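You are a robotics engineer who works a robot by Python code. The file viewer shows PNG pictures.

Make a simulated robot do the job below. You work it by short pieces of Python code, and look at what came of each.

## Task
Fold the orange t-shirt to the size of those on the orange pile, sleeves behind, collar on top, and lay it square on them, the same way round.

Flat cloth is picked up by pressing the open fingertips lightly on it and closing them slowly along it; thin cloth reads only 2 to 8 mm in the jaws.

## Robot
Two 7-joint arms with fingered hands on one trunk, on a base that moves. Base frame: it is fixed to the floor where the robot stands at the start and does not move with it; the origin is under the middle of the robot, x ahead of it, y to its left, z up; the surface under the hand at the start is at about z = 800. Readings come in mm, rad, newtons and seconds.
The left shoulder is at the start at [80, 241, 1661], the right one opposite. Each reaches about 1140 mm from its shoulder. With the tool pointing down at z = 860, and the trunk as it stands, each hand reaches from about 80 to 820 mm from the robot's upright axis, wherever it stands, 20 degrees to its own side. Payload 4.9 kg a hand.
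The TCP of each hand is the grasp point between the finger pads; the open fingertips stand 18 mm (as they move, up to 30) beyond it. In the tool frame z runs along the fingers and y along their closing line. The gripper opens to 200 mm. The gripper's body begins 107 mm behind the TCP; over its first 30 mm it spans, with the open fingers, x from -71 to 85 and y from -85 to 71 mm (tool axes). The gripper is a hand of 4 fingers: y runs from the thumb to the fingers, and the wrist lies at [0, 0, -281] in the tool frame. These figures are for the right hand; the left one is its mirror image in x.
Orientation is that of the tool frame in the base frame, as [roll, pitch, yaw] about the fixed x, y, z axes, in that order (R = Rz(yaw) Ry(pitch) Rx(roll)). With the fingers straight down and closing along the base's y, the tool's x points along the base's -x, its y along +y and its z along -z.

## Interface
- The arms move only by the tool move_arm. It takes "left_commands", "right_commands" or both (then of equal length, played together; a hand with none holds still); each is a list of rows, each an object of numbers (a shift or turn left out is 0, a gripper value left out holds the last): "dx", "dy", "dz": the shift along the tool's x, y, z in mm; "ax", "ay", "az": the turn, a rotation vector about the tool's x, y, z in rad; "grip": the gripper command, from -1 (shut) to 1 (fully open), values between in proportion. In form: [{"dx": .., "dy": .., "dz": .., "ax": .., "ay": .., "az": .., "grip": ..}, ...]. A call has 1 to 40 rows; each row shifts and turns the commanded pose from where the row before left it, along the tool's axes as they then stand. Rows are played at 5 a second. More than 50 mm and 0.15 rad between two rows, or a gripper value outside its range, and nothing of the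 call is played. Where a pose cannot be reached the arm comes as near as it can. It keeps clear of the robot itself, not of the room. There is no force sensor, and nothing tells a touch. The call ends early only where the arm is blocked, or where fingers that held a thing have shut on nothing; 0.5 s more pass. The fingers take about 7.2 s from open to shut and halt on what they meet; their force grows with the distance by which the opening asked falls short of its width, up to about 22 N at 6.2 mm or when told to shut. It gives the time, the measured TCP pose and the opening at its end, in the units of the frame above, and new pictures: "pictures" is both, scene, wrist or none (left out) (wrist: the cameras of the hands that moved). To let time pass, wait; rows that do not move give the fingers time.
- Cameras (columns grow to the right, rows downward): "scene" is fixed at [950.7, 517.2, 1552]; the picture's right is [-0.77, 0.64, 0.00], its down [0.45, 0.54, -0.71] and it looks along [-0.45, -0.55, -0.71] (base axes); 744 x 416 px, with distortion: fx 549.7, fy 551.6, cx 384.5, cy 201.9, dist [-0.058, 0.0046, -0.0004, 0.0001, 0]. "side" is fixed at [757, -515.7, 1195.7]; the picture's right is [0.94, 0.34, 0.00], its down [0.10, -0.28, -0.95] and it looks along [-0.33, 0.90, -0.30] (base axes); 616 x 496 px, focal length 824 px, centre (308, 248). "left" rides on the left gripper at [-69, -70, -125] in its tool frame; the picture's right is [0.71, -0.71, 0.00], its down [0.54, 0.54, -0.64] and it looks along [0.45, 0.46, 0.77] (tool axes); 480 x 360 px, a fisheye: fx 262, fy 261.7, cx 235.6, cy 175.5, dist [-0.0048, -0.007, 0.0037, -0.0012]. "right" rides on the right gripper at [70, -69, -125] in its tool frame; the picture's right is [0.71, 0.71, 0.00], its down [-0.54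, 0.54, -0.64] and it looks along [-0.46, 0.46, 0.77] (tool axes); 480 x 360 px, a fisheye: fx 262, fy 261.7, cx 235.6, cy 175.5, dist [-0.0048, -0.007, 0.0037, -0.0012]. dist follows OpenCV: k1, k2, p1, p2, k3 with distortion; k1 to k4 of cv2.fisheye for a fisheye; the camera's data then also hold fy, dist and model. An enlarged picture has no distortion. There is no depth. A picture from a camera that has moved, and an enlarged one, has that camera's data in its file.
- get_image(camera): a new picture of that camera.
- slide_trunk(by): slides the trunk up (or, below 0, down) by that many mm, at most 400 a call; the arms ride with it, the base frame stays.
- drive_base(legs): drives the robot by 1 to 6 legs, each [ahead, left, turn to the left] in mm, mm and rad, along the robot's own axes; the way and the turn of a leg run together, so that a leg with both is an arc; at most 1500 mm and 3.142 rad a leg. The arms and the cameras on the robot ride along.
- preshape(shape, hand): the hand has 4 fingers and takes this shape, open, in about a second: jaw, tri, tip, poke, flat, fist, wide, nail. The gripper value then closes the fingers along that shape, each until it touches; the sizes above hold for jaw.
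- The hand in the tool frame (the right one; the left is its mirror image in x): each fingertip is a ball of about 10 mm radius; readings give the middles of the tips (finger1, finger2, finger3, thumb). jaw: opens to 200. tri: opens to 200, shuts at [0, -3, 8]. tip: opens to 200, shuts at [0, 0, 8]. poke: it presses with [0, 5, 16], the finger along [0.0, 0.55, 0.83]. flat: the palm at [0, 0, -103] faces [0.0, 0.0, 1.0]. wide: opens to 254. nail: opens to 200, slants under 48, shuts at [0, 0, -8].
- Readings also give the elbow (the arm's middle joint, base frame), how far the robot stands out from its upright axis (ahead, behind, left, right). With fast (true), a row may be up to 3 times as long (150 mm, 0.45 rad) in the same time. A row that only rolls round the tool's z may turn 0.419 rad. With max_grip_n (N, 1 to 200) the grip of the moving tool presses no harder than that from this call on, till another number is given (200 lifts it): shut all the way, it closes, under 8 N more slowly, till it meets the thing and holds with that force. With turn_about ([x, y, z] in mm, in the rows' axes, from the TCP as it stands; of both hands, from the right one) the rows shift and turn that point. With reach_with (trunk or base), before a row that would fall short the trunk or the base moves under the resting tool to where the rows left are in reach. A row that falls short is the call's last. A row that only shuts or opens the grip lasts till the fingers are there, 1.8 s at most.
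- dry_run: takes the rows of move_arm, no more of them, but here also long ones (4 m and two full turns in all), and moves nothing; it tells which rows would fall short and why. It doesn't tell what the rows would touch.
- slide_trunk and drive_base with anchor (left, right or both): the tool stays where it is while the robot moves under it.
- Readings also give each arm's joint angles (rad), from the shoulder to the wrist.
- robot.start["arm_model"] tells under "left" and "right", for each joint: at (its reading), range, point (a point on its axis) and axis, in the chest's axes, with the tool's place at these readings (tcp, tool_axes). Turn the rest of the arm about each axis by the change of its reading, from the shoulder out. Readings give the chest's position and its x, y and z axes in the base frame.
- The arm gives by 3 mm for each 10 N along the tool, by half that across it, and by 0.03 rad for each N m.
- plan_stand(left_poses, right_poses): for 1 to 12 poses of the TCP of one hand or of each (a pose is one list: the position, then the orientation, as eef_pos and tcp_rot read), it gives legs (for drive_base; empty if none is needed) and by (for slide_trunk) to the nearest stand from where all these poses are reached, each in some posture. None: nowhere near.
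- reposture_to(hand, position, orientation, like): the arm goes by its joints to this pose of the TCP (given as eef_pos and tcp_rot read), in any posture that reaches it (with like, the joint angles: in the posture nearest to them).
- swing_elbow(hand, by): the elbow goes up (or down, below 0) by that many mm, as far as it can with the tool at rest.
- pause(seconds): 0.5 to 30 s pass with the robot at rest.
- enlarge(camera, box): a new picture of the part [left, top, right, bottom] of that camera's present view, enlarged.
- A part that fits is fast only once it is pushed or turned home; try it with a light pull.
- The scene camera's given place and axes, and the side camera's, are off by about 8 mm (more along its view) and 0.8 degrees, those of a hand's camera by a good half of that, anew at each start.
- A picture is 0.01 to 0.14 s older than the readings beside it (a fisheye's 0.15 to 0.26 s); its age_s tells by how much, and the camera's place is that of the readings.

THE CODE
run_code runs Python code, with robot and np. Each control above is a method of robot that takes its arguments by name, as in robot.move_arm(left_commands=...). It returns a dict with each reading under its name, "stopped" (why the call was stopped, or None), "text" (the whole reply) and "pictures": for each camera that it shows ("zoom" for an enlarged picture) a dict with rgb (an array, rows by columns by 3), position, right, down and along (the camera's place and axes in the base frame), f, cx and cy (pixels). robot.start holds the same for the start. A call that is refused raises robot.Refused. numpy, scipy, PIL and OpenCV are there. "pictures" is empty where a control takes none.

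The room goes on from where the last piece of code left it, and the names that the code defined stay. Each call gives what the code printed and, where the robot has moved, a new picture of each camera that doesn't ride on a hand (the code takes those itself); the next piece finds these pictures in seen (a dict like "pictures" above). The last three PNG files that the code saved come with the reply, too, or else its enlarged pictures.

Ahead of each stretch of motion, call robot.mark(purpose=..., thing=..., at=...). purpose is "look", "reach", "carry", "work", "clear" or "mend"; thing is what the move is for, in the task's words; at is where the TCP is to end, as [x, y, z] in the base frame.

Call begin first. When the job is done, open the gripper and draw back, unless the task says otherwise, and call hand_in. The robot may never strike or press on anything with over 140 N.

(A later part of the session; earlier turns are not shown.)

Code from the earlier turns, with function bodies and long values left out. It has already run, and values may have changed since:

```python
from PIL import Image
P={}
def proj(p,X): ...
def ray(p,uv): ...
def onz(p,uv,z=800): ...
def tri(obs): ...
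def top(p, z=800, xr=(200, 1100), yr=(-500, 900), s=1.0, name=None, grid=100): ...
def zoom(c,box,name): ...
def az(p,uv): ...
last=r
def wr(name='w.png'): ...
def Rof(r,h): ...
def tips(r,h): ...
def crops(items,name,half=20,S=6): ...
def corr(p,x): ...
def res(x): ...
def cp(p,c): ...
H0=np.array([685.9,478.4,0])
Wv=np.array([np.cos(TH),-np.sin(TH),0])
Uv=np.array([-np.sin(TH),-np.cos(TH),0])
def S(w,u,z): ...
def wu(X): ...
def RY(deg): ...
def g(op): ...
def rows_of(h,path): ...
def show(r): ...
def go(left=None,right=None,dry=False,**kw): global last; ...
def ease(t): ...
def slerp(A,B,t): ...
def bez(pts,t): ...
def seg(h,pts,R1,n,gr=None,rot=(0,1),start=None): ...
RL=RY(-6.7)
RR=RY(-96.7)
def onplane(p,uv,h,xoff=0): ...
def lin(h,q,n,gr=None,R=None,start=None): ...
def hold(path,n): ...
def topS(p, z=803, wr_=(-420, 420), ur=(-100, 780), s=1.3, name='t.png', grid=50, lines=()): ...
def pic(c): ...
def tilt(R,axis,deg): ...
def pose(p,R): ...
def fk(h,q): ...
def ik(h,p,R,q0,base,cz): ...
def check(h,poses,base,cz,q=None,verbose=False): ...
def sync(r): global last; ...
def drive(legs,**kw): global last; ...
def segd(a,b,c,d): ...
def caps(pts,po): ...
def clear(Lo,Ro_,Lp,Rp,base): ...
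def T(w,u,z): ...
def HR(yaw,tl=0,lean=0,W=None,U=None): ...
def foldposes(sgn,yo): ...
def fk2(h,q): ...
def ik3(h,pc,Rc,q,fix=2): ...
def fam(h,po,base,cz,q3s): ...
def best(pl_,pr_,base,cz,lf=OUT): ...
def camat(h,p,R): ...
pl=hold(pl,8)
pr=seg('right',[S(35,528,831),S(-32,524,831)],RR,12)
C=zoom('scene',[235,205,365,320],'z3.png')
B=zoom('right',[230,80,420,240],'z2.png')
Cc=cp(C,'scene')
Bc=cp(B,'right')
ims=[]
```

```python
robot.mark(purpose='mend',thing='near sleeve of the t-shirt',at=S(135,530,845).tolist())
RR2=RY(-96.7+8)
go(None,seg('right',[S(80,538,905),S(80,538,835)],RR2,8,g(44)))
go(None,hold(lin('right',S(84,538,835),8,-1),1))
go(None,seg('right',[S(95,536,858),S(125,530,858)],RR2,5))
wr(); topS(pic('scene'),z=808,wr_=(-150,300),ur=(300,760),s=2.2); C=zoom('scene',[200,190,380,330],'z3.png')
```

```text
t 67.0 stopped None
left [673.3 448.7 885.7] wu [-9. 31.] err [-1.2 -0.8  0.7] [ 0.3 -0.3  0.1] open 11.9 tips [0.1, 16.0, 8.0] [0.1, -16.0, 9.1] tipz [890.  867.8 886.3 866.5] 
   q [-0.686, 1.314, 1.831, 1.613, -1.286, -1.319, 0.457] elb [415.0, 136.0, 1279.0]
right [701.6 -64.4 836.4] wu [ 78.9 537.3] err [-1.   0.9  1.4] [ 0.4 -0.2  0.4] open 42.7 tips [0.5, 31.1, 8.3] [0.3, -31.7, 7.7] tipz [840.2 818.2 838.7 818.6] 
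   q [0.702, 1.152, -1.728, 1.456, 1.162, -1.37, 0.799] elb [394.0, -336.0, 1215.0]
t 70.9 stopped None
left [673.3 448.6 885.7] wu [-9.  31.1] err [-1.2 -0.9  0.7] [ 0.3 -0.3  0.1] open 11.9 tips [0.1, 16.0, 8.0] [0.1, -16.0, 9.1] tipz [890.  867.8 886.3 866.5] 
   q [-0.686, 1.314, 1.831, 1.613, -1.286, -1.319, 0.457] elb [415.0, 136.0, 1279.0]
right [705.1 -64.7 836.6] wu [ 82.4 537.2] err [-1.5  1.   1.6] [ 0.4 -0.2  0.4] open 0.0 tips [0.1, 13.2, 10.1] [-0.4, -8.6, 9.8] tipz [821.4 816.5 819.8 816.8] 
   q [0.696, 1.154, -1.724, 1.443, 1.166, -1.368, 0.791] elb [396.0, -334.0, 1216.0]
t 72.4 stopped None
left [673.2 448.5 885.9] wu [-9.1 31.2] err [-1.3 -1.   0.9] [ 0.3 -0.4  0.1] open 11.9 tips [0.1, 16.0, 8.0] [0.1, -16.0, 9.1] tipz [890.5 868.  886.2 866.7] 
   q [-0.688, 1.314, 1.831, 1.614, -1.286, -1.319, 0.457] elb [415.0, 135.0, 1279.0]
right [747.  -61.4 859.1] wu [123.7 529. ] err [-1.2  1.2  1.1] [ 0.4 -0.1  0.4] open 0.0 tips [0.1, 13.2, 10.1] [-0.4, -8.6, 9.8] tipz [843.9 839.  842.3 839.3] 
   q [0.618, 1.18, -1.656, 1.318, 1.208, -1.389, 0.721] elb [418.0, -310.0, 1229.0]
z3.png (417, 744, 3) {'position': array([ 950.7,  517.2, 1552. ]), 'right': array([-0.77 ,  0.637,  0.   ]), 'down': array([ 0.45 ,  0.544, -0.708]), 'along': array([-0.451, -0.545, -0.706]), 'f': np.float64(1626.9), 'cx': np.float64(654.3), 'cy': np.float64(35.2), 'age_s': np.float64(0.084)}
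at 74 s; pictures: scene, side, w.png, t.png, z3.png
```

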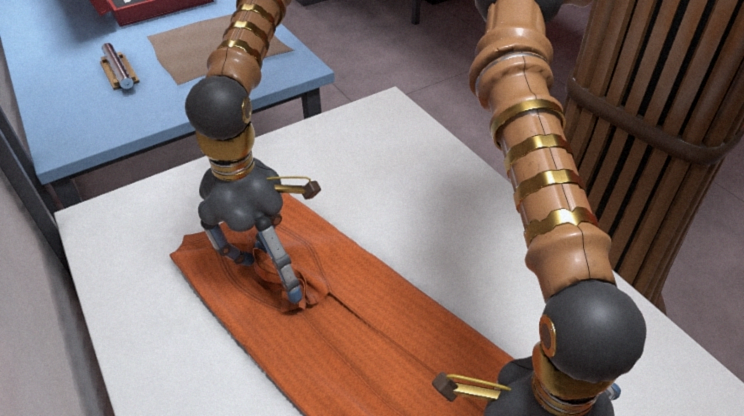

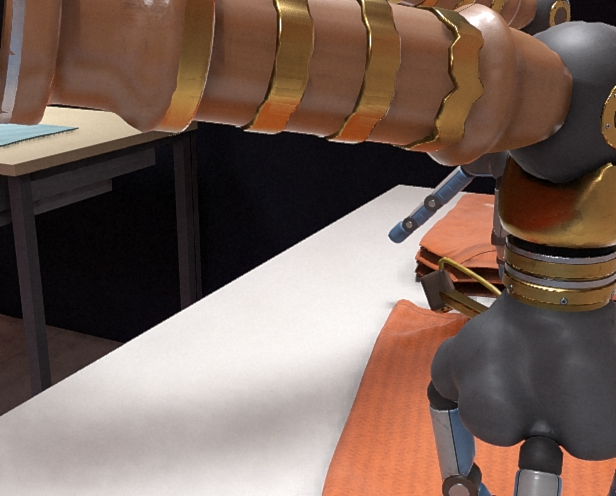

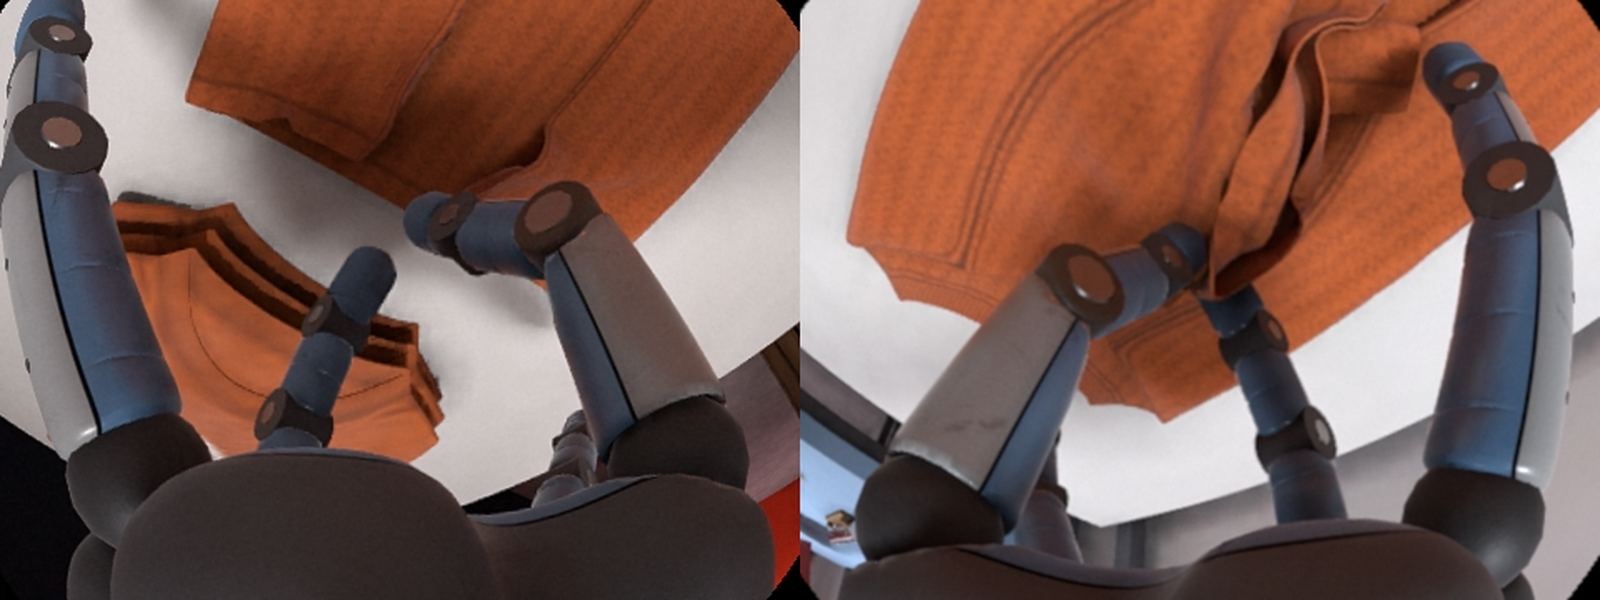

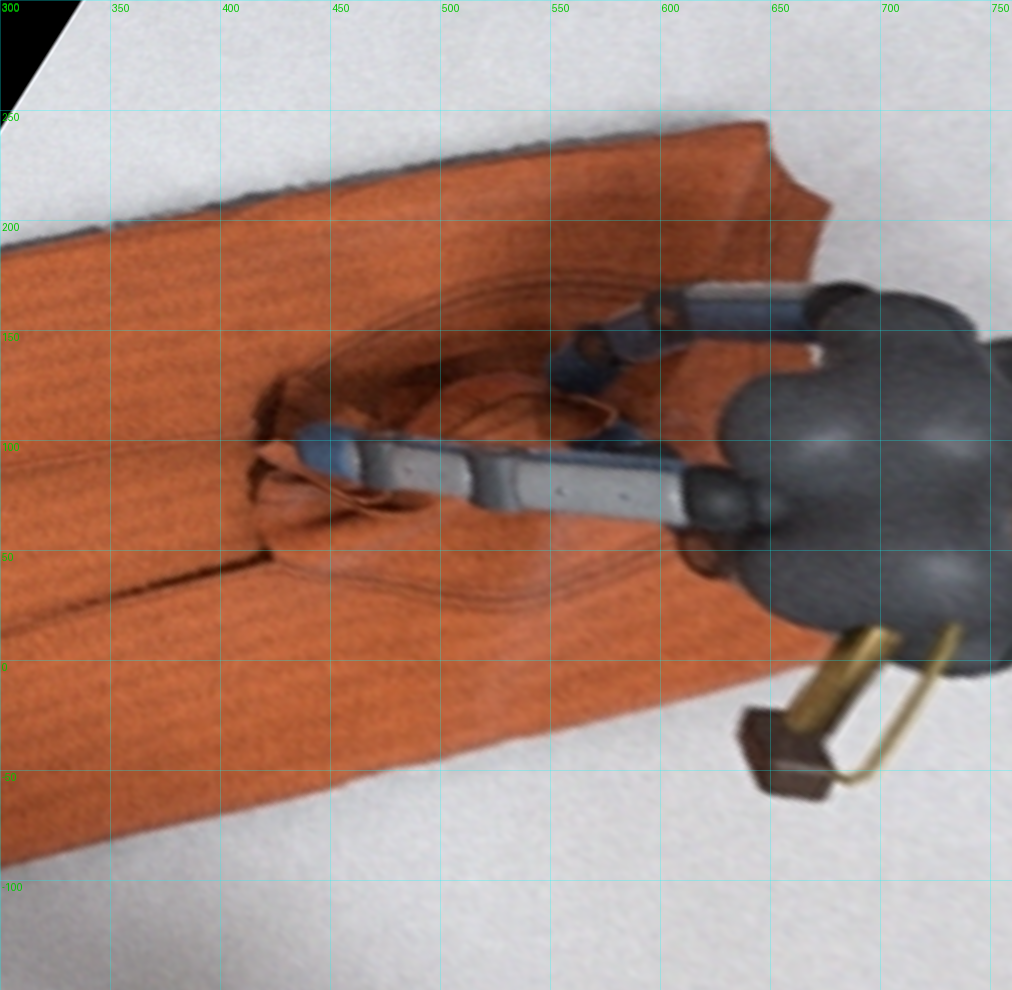

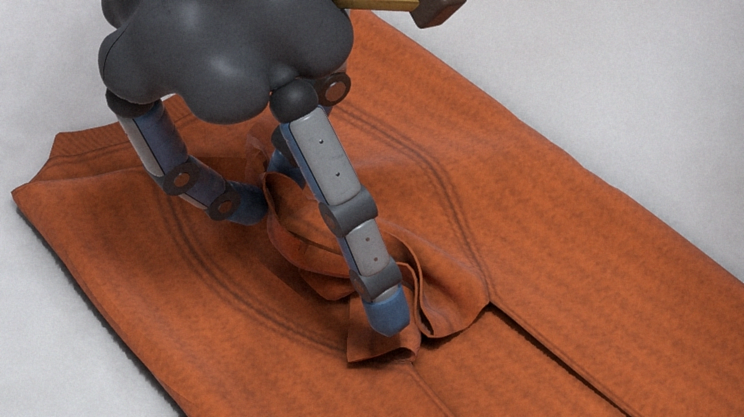

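```python
pr=seg('right',[S(127,528,841)],RR2,3)
pr+=lin('right',S(140,525,840),4,g(22),start=pr[-1][:2])
pr+=seg('right',[S(185,505,838),S(200,500,880)],RR2,7,g(30),start=pr[-1][:2])
go(None,pr)
wr(); topS(pic('scene'),z=808,wr_=(-150,300),ur=(300,760),s=2.2); C=zoom('scene',[200,190,380,330],'z3.png')
```

```text
t 76.7 stopped None
left [673.3 448.7 885.7] wu [-9. 31.] err [-1.2 -0.8  0.7] [ 0.3 -0.3  0.1] open 11.9 tips [0.1, 16.0, 8.0] [0.1, -16.0, 9.1] tipz [890.  867.8 886.3 866.5] 
   q [-0.688, 1.314, 1.831, 1.616, -1.286, -1.321, 0.457] elb [415.0, 135.0, 1279.0]
right [824.9 -39.5 881.3] wu [198.5 498.1] err [-1.3  2.   1.3] [ 0.4 -0.2  0.4] open 30.4 tips [-0.4, 24.5, 7.8] [0.1, -24.5, 7.8] tipz [885.  863.6 883.5 863.4] 
   q [0.41, 1.234, -1.574, 0.981, 1.29, -1.372, 0.569] elb [461.0, -235.0, 1255.0]
z3.png (417, 744, 3) {'position': array([ 950.7,  517.2, 1552. ]), 'right': array([-0.77 ,  0.637,  0.   ]), 'down': array([ 0.45 ,  0.544, -0.708]), 'along': array([-0.451, -0.545, -0.706]), 'f': np.float64(1626.9), 'cx': np.float64(654.3), 'cy': np.float64(35.2), 'age_s': np.float64(0.075)}
at 77 s; pictures: scene, side, w.png, t.png, z3.png
```

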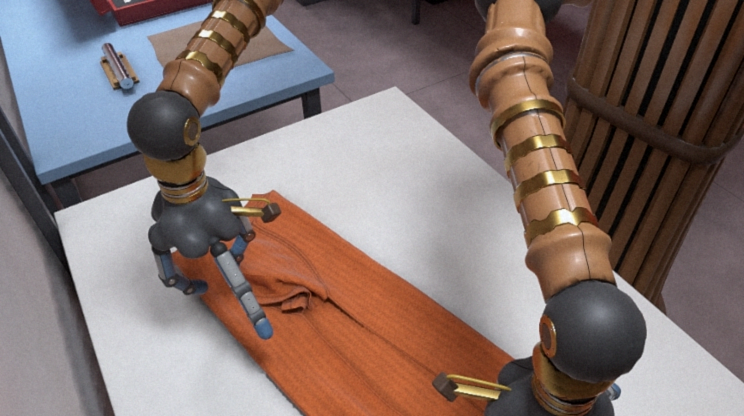

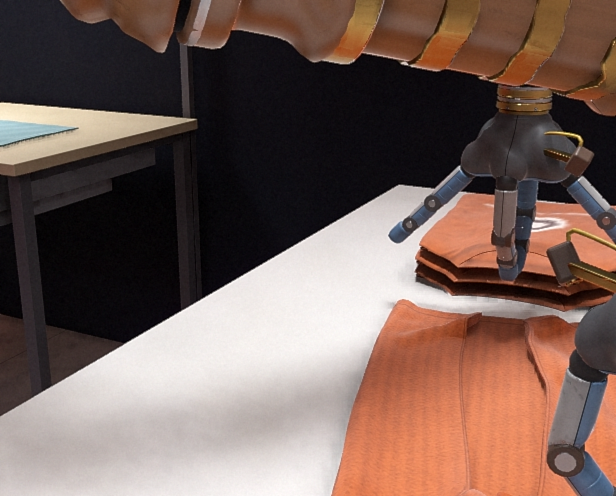

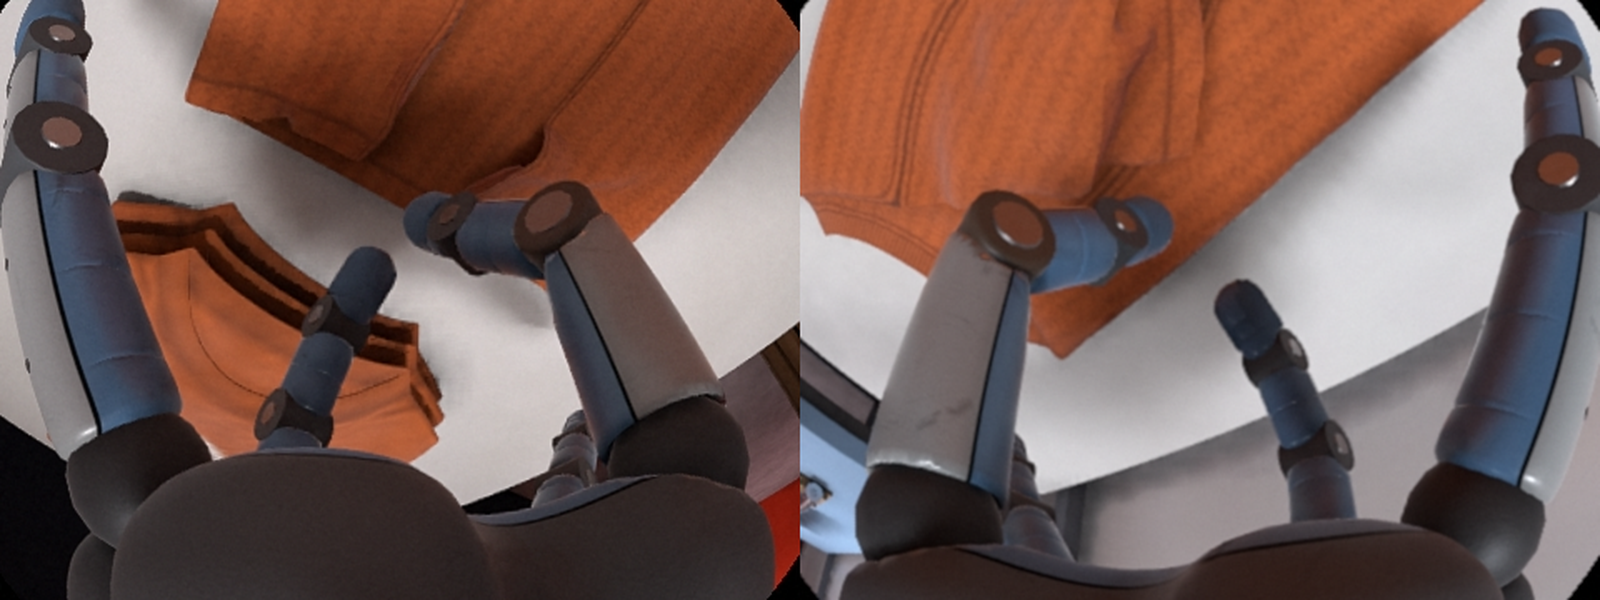

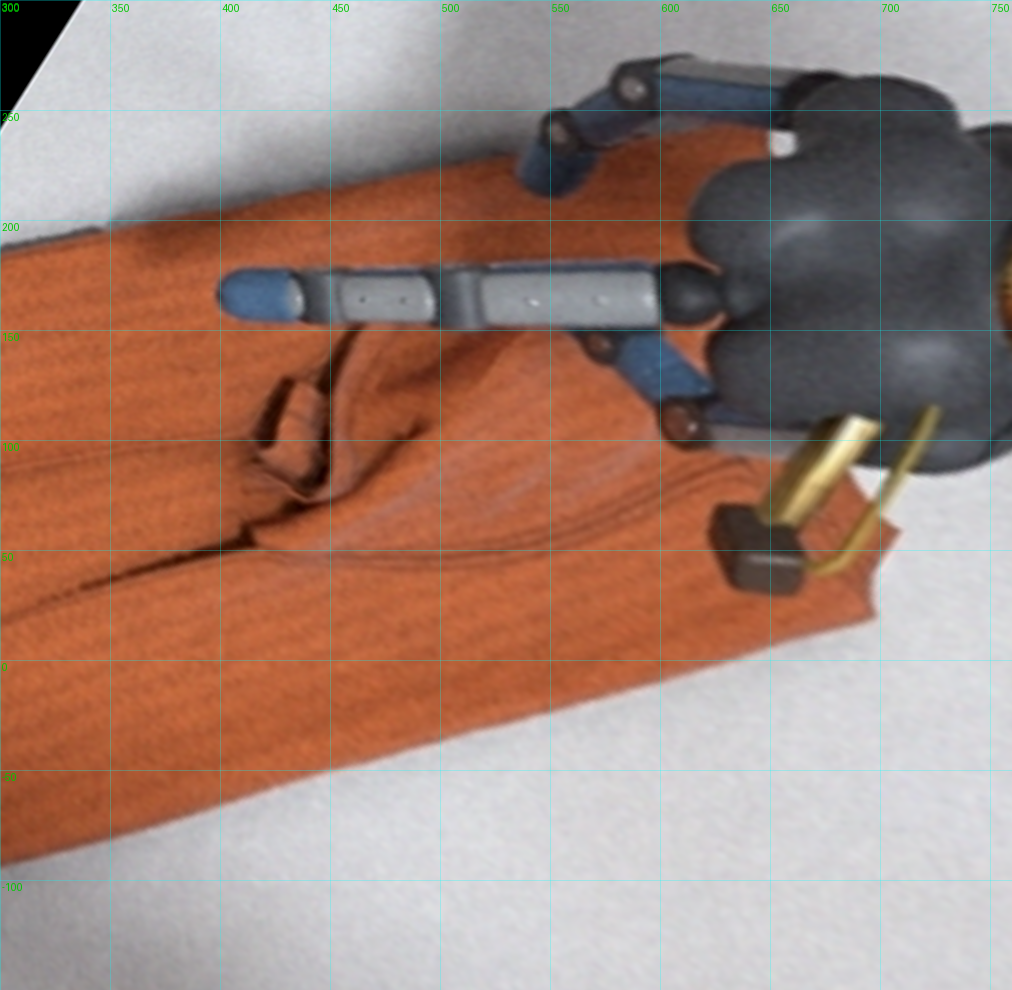

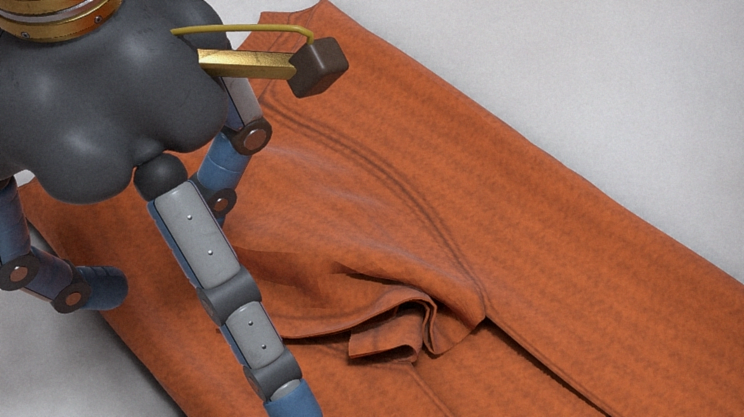

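```python
A2=np.radians(12.0)
W2=np.cos(A2)*Wv-np.sin(A2)*Uv; U2=np.cos(A2)*Uv+np.sin(A2)*Wv; YAW2=-6.7+12
H2=S(132.5,693.5,0)-695*U2
robot.mark(purpose='mend',thing='widen the shoulders of the folded t-shirt',at=T(0,622,823).tolist())
RR3=RY(YAW2-90)
go(None,seg('right',[T(0,622,890),T(0,622,845)],RR3,14,g(118)))
wr(); 
def topT(p,**k):
    global H0,Wv,Uv
    sv=(H0,Wv,Uv); H0,Wv,Uv=H2,W2,U2
    try: return topS(p,**k)
    finally: H0,Wv,Uv=sv
def wu2(X): d=np.asarray(X,float)[:2]-H2[:2]; return np.round([d@W2[:2],d@U2[:2]],1)
topT(pic('scene'),z=808,wr_=(-200,200),ur=(-50,760),s=1.8,lines=(-137,137)); topT(cp(P['right'],'right'),z=808,wr_=(-200,200),ur=(400,760),s=2.2,name='t1.png',lines=(-137,137))
print([wu2(x) for x in tips(last,'right')])
```

```text
t 80.2 stopped None
left [673.3 448.6 885.7] wu [-9.  31.1] err [-1.2 -0.9  0.7] [ 0.3 -0.3  0.1] open 11.9 tips [0.1, 16.0, 8.0] [0.1, -16.0, 9.1] tipz [890.  867.8 886.3 866.5] 
   q [-0.686, 1.312, 1.833, 1.613, -1.286, -1.319, 0.457] elb [415.0, 136.0, 1279.0]
right [ 728.4 -152.1  846.2] wu [115.8 621.2] err [-1.4  1.   1.2] [ 0.4 -0.2  0.3] open 116.9 tips [0.0, 68.0, 8.5] [-0.2, -68.5, 8.5] tipz [849.9 827.9 848.4 827.5] 
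   q [0.784, 1.175, -1.702, 1.368, 1.201, -1.365, 0.553] elb [378.0, -365.0, 1226.0]
[array([ -2.7, 474.9]), array([ 66.7, 620.4]), array([-1.000e-01,  7.677e+02]), array([-69.8, 621.4])]
at 80 s; pictures: scene, side, w.png, t.png, t1.png
```

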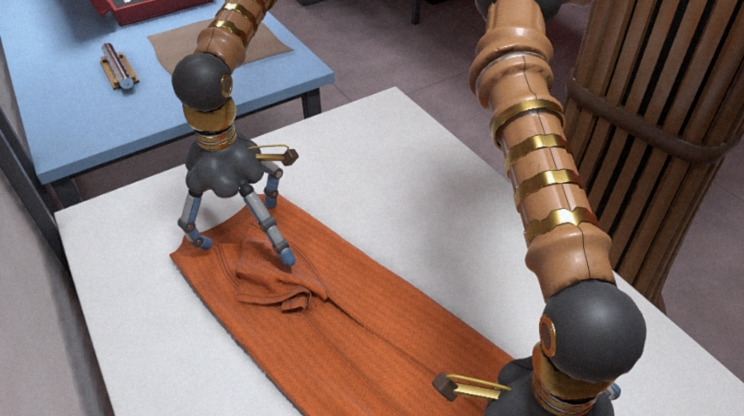

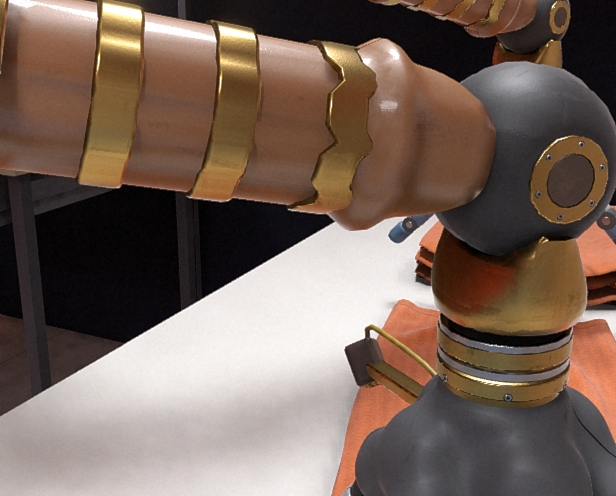

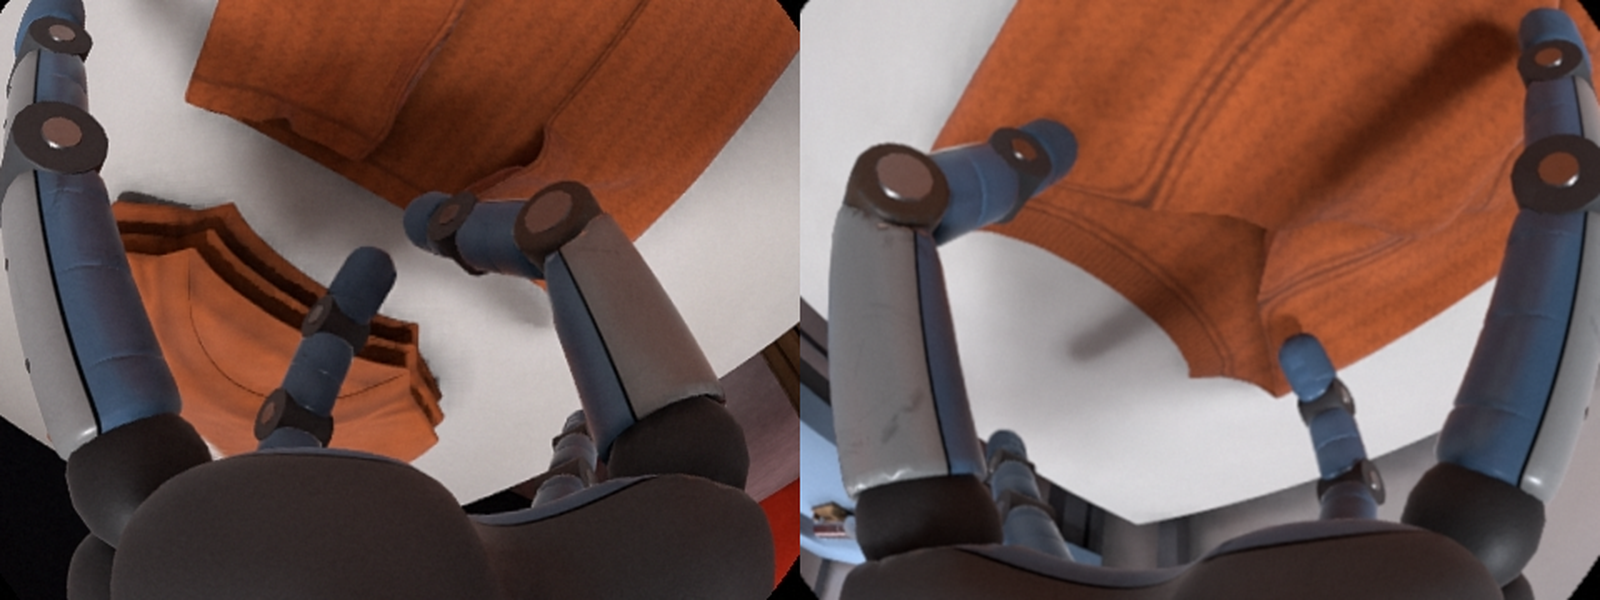

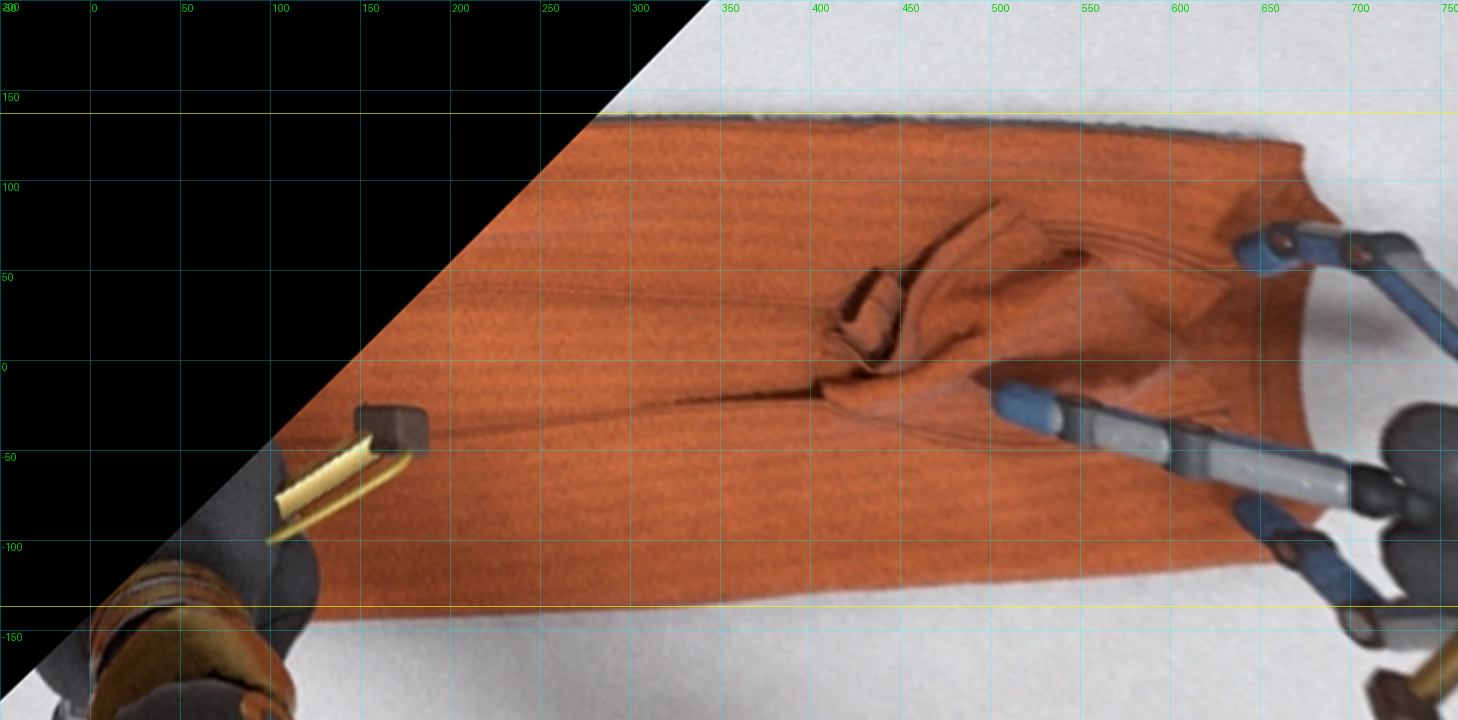

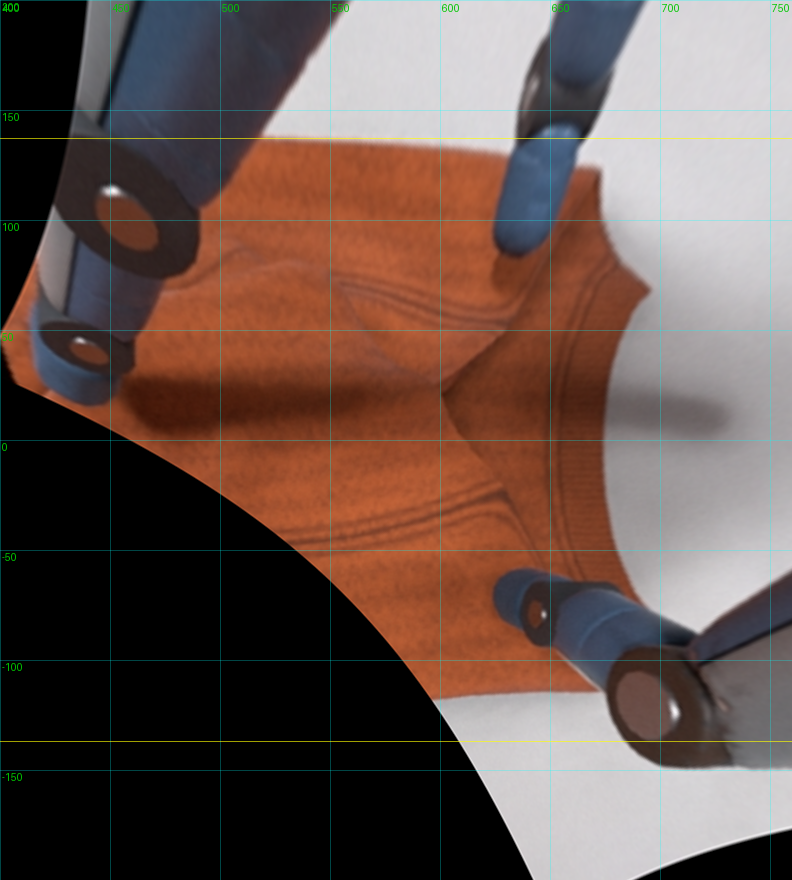

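```python
go(None,seg('right',[T(6,613,821.5)],RR3,4))
go(None,hold(lin('right',T(-1,613,821.5),12,g(186)),1))
wr(); topT(pic('scene'),z=808,wr_=(-200,200),ur=(-50,760),s=1.8,lines=(-137,137)); topT(cp(P['right'],'right'),z=808,wr_=(-200,200),ur=(400,760),s=2.2,name='t1.png',lines=(-137,137));
```

```text
t 81.4 stopped None
left [673.2 448.5 885.9] wu [-9.1 31.2] err [-1.3 -1.   0.9] [ 0.3 -0.4  0.1] open 11.9 tips [0.1, 16.0, 8.0] [0.1, -16.0, 9.1] tipz [890.5 868.  886.2 866.7] 
   q [-0.686, 1.312, 1.833, 1.613, -1.286, -1.319, 0.457] elb [415.0, 136.0, 1279.0]
right [ 733.2 -142.6  823.1] wu [119.4 611.2] err [-1.8  1.   1.6] [ 0.4 -0.3  0.2] open 116.9 tips [0.0, 68.0, 8.5] [-0.2, -68.5, 8.5] tipz [826.8 805.  825.3 804.2] 
   q [0.747, 1.155, -1.716, 1.312, 1.196, -1.326, 0.546] elb [385.0, -351.0, 1218.0]
t 85.0 stopped None
left [673.3 448.6 885.7] wu [-9.  31.1] err [-1.2 -0.9  0.7] [ 0.3 -0.3  0.1] open 11.9 tips [0.1, 16.0, 8.0] [0.1, -16.0, 9.1] tipz [890.  867.8 886.3 866.5] 
   q [-0.686, 1.312, 1.831, 1.613, -1.286, -1.319, 0.457] elb [415.0, 136.0, 1279.0]
right [ 727.3 -142.9  823. ] wu [113.6 612.2] err [-0.7  1.4  1.5] [ 0.4 -0.2  0.2] open 150.5 tips [0.0, 84.7, 7.3] [0.2, -81.8, 9.7] tipz [825.4 806.  820.7 803. ] 
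   q [0.761, 1.154, -1.721, 1.335, 1.189, -1.332, 0.557] elb [381.0, -355.0, 1217.0]
at 86 s; pictures: scene, side, w.png, t.png, t1.png
```

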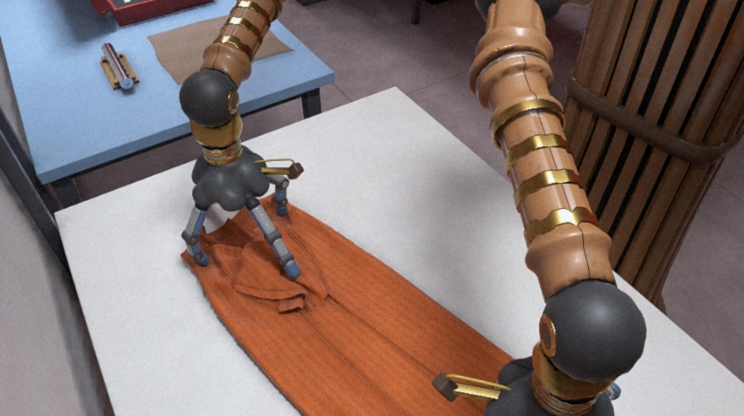

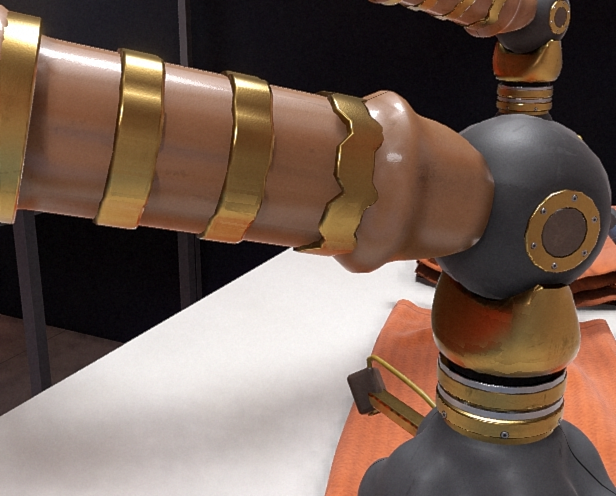

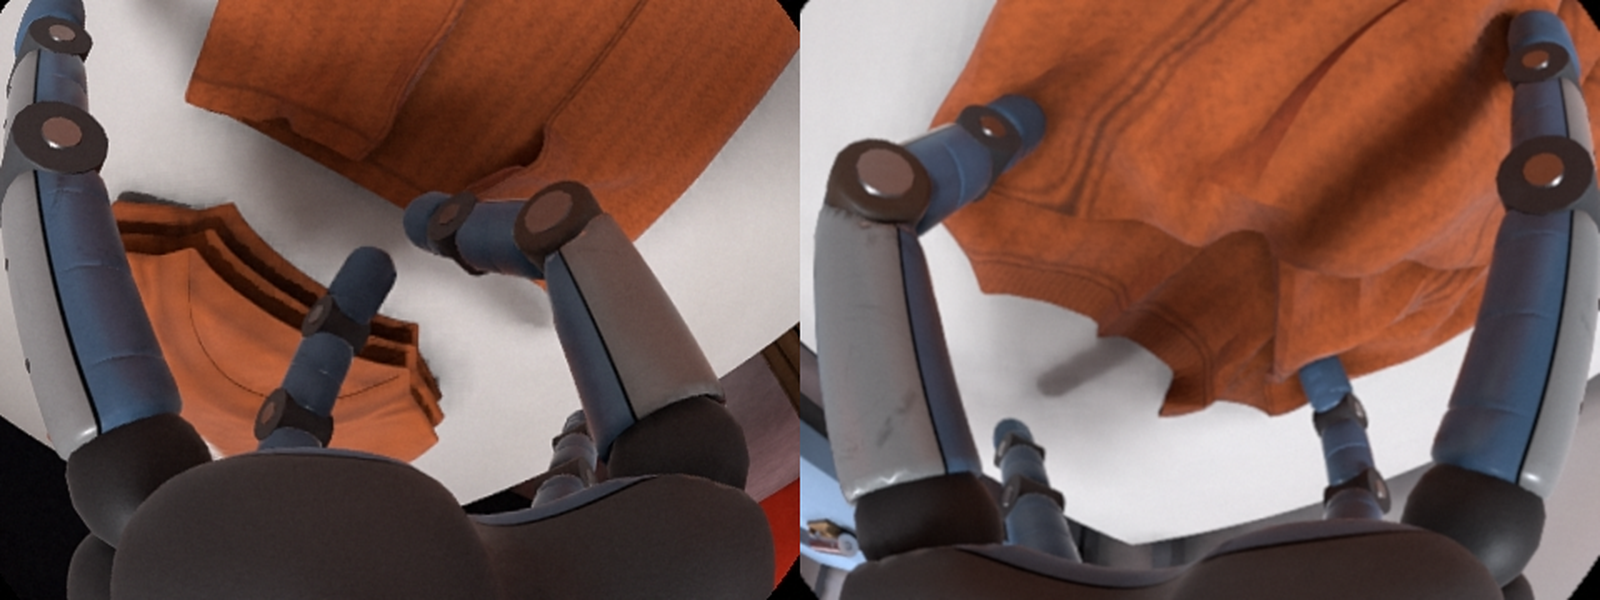

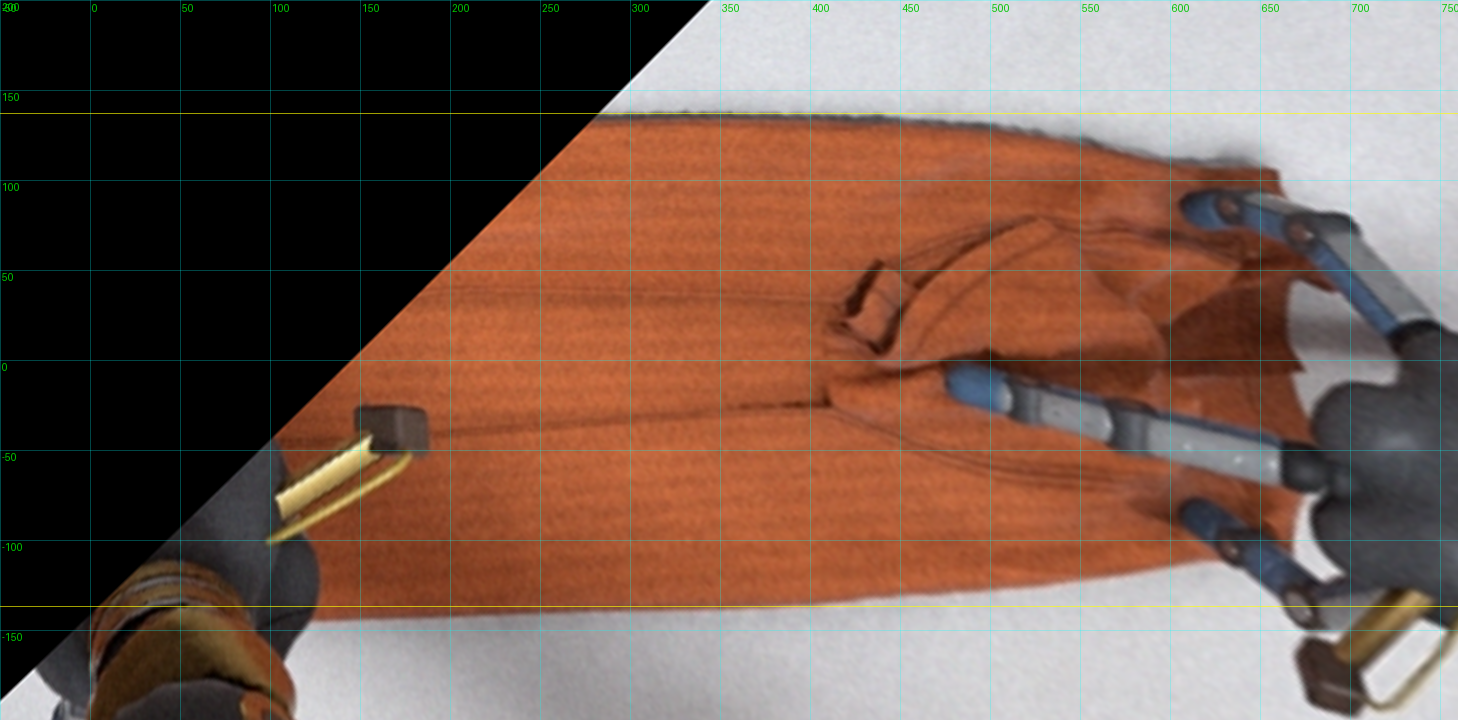

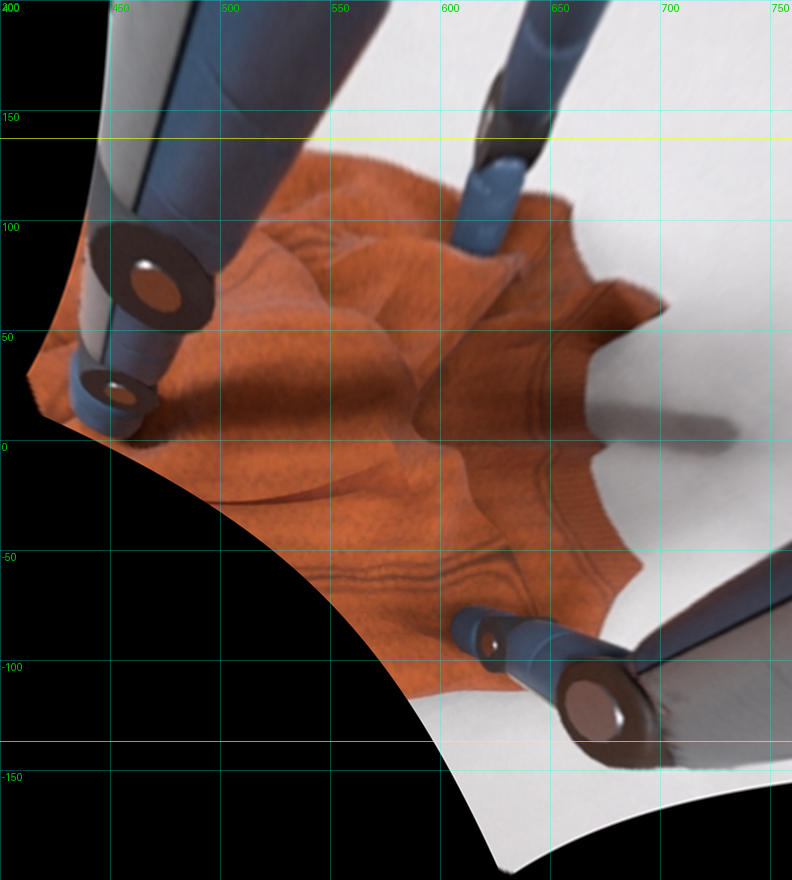

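```python
print(last['right_fingertips'])
go(None,seg('right',[T(-1,613,860),T(-1,600,905)],RR3,6,g(150)))
wr(); topT(pic('scene'),z=808,wr_=(-200,200),ur=(-50,760),s=1.8,lines=(-137,137)); topT(cp(P['right'],'right'),z=808,wr_=(-200,200),ur=(400,760),s=2.2,name='t1.png',lines=(-137,137));
```

```text
[[143.1, 0.4, -11.4], [0.0, 84.7, 7.3], [-139.5, 0.0, -8.7], [0.2, -81.8, 9.7]]
t 91.3 stopped None
left [673.4 448.6 885.7] wu [-8.9 31.1] err [-1.1 -0.9  0.7] [ 0.3 -0.3  0.1] open 11.9 tips [0.1, 16.0, 8.0] [0.1, -16.0, 9.1] tipz [890.  867.8 886.3 866.5] 
   q [-0.686, 1.314, 1.831, 1.613, -1.286, -1.319, 0.457] elb [415.0, 136.0, 1279.0]
right [ 725.1 -130.5  905.8] wu [110.  600.2] err [-1.7  0.8  0.8] [ 0.4 -0.3  0.2] open 150.5 tips [0.0, 84.7, 7.3] [-0.2, -83.9, 8.7] tipz [909.8 889.  907.7 886.6] 
   q [0.782, 1.241, -1.667, 1.471, 1.246, -1.436, 0.63] elb [386.0, -373.0, 1254.0]
at 91 s; pictures: scene, side, w.png, t.png, t1.png
```

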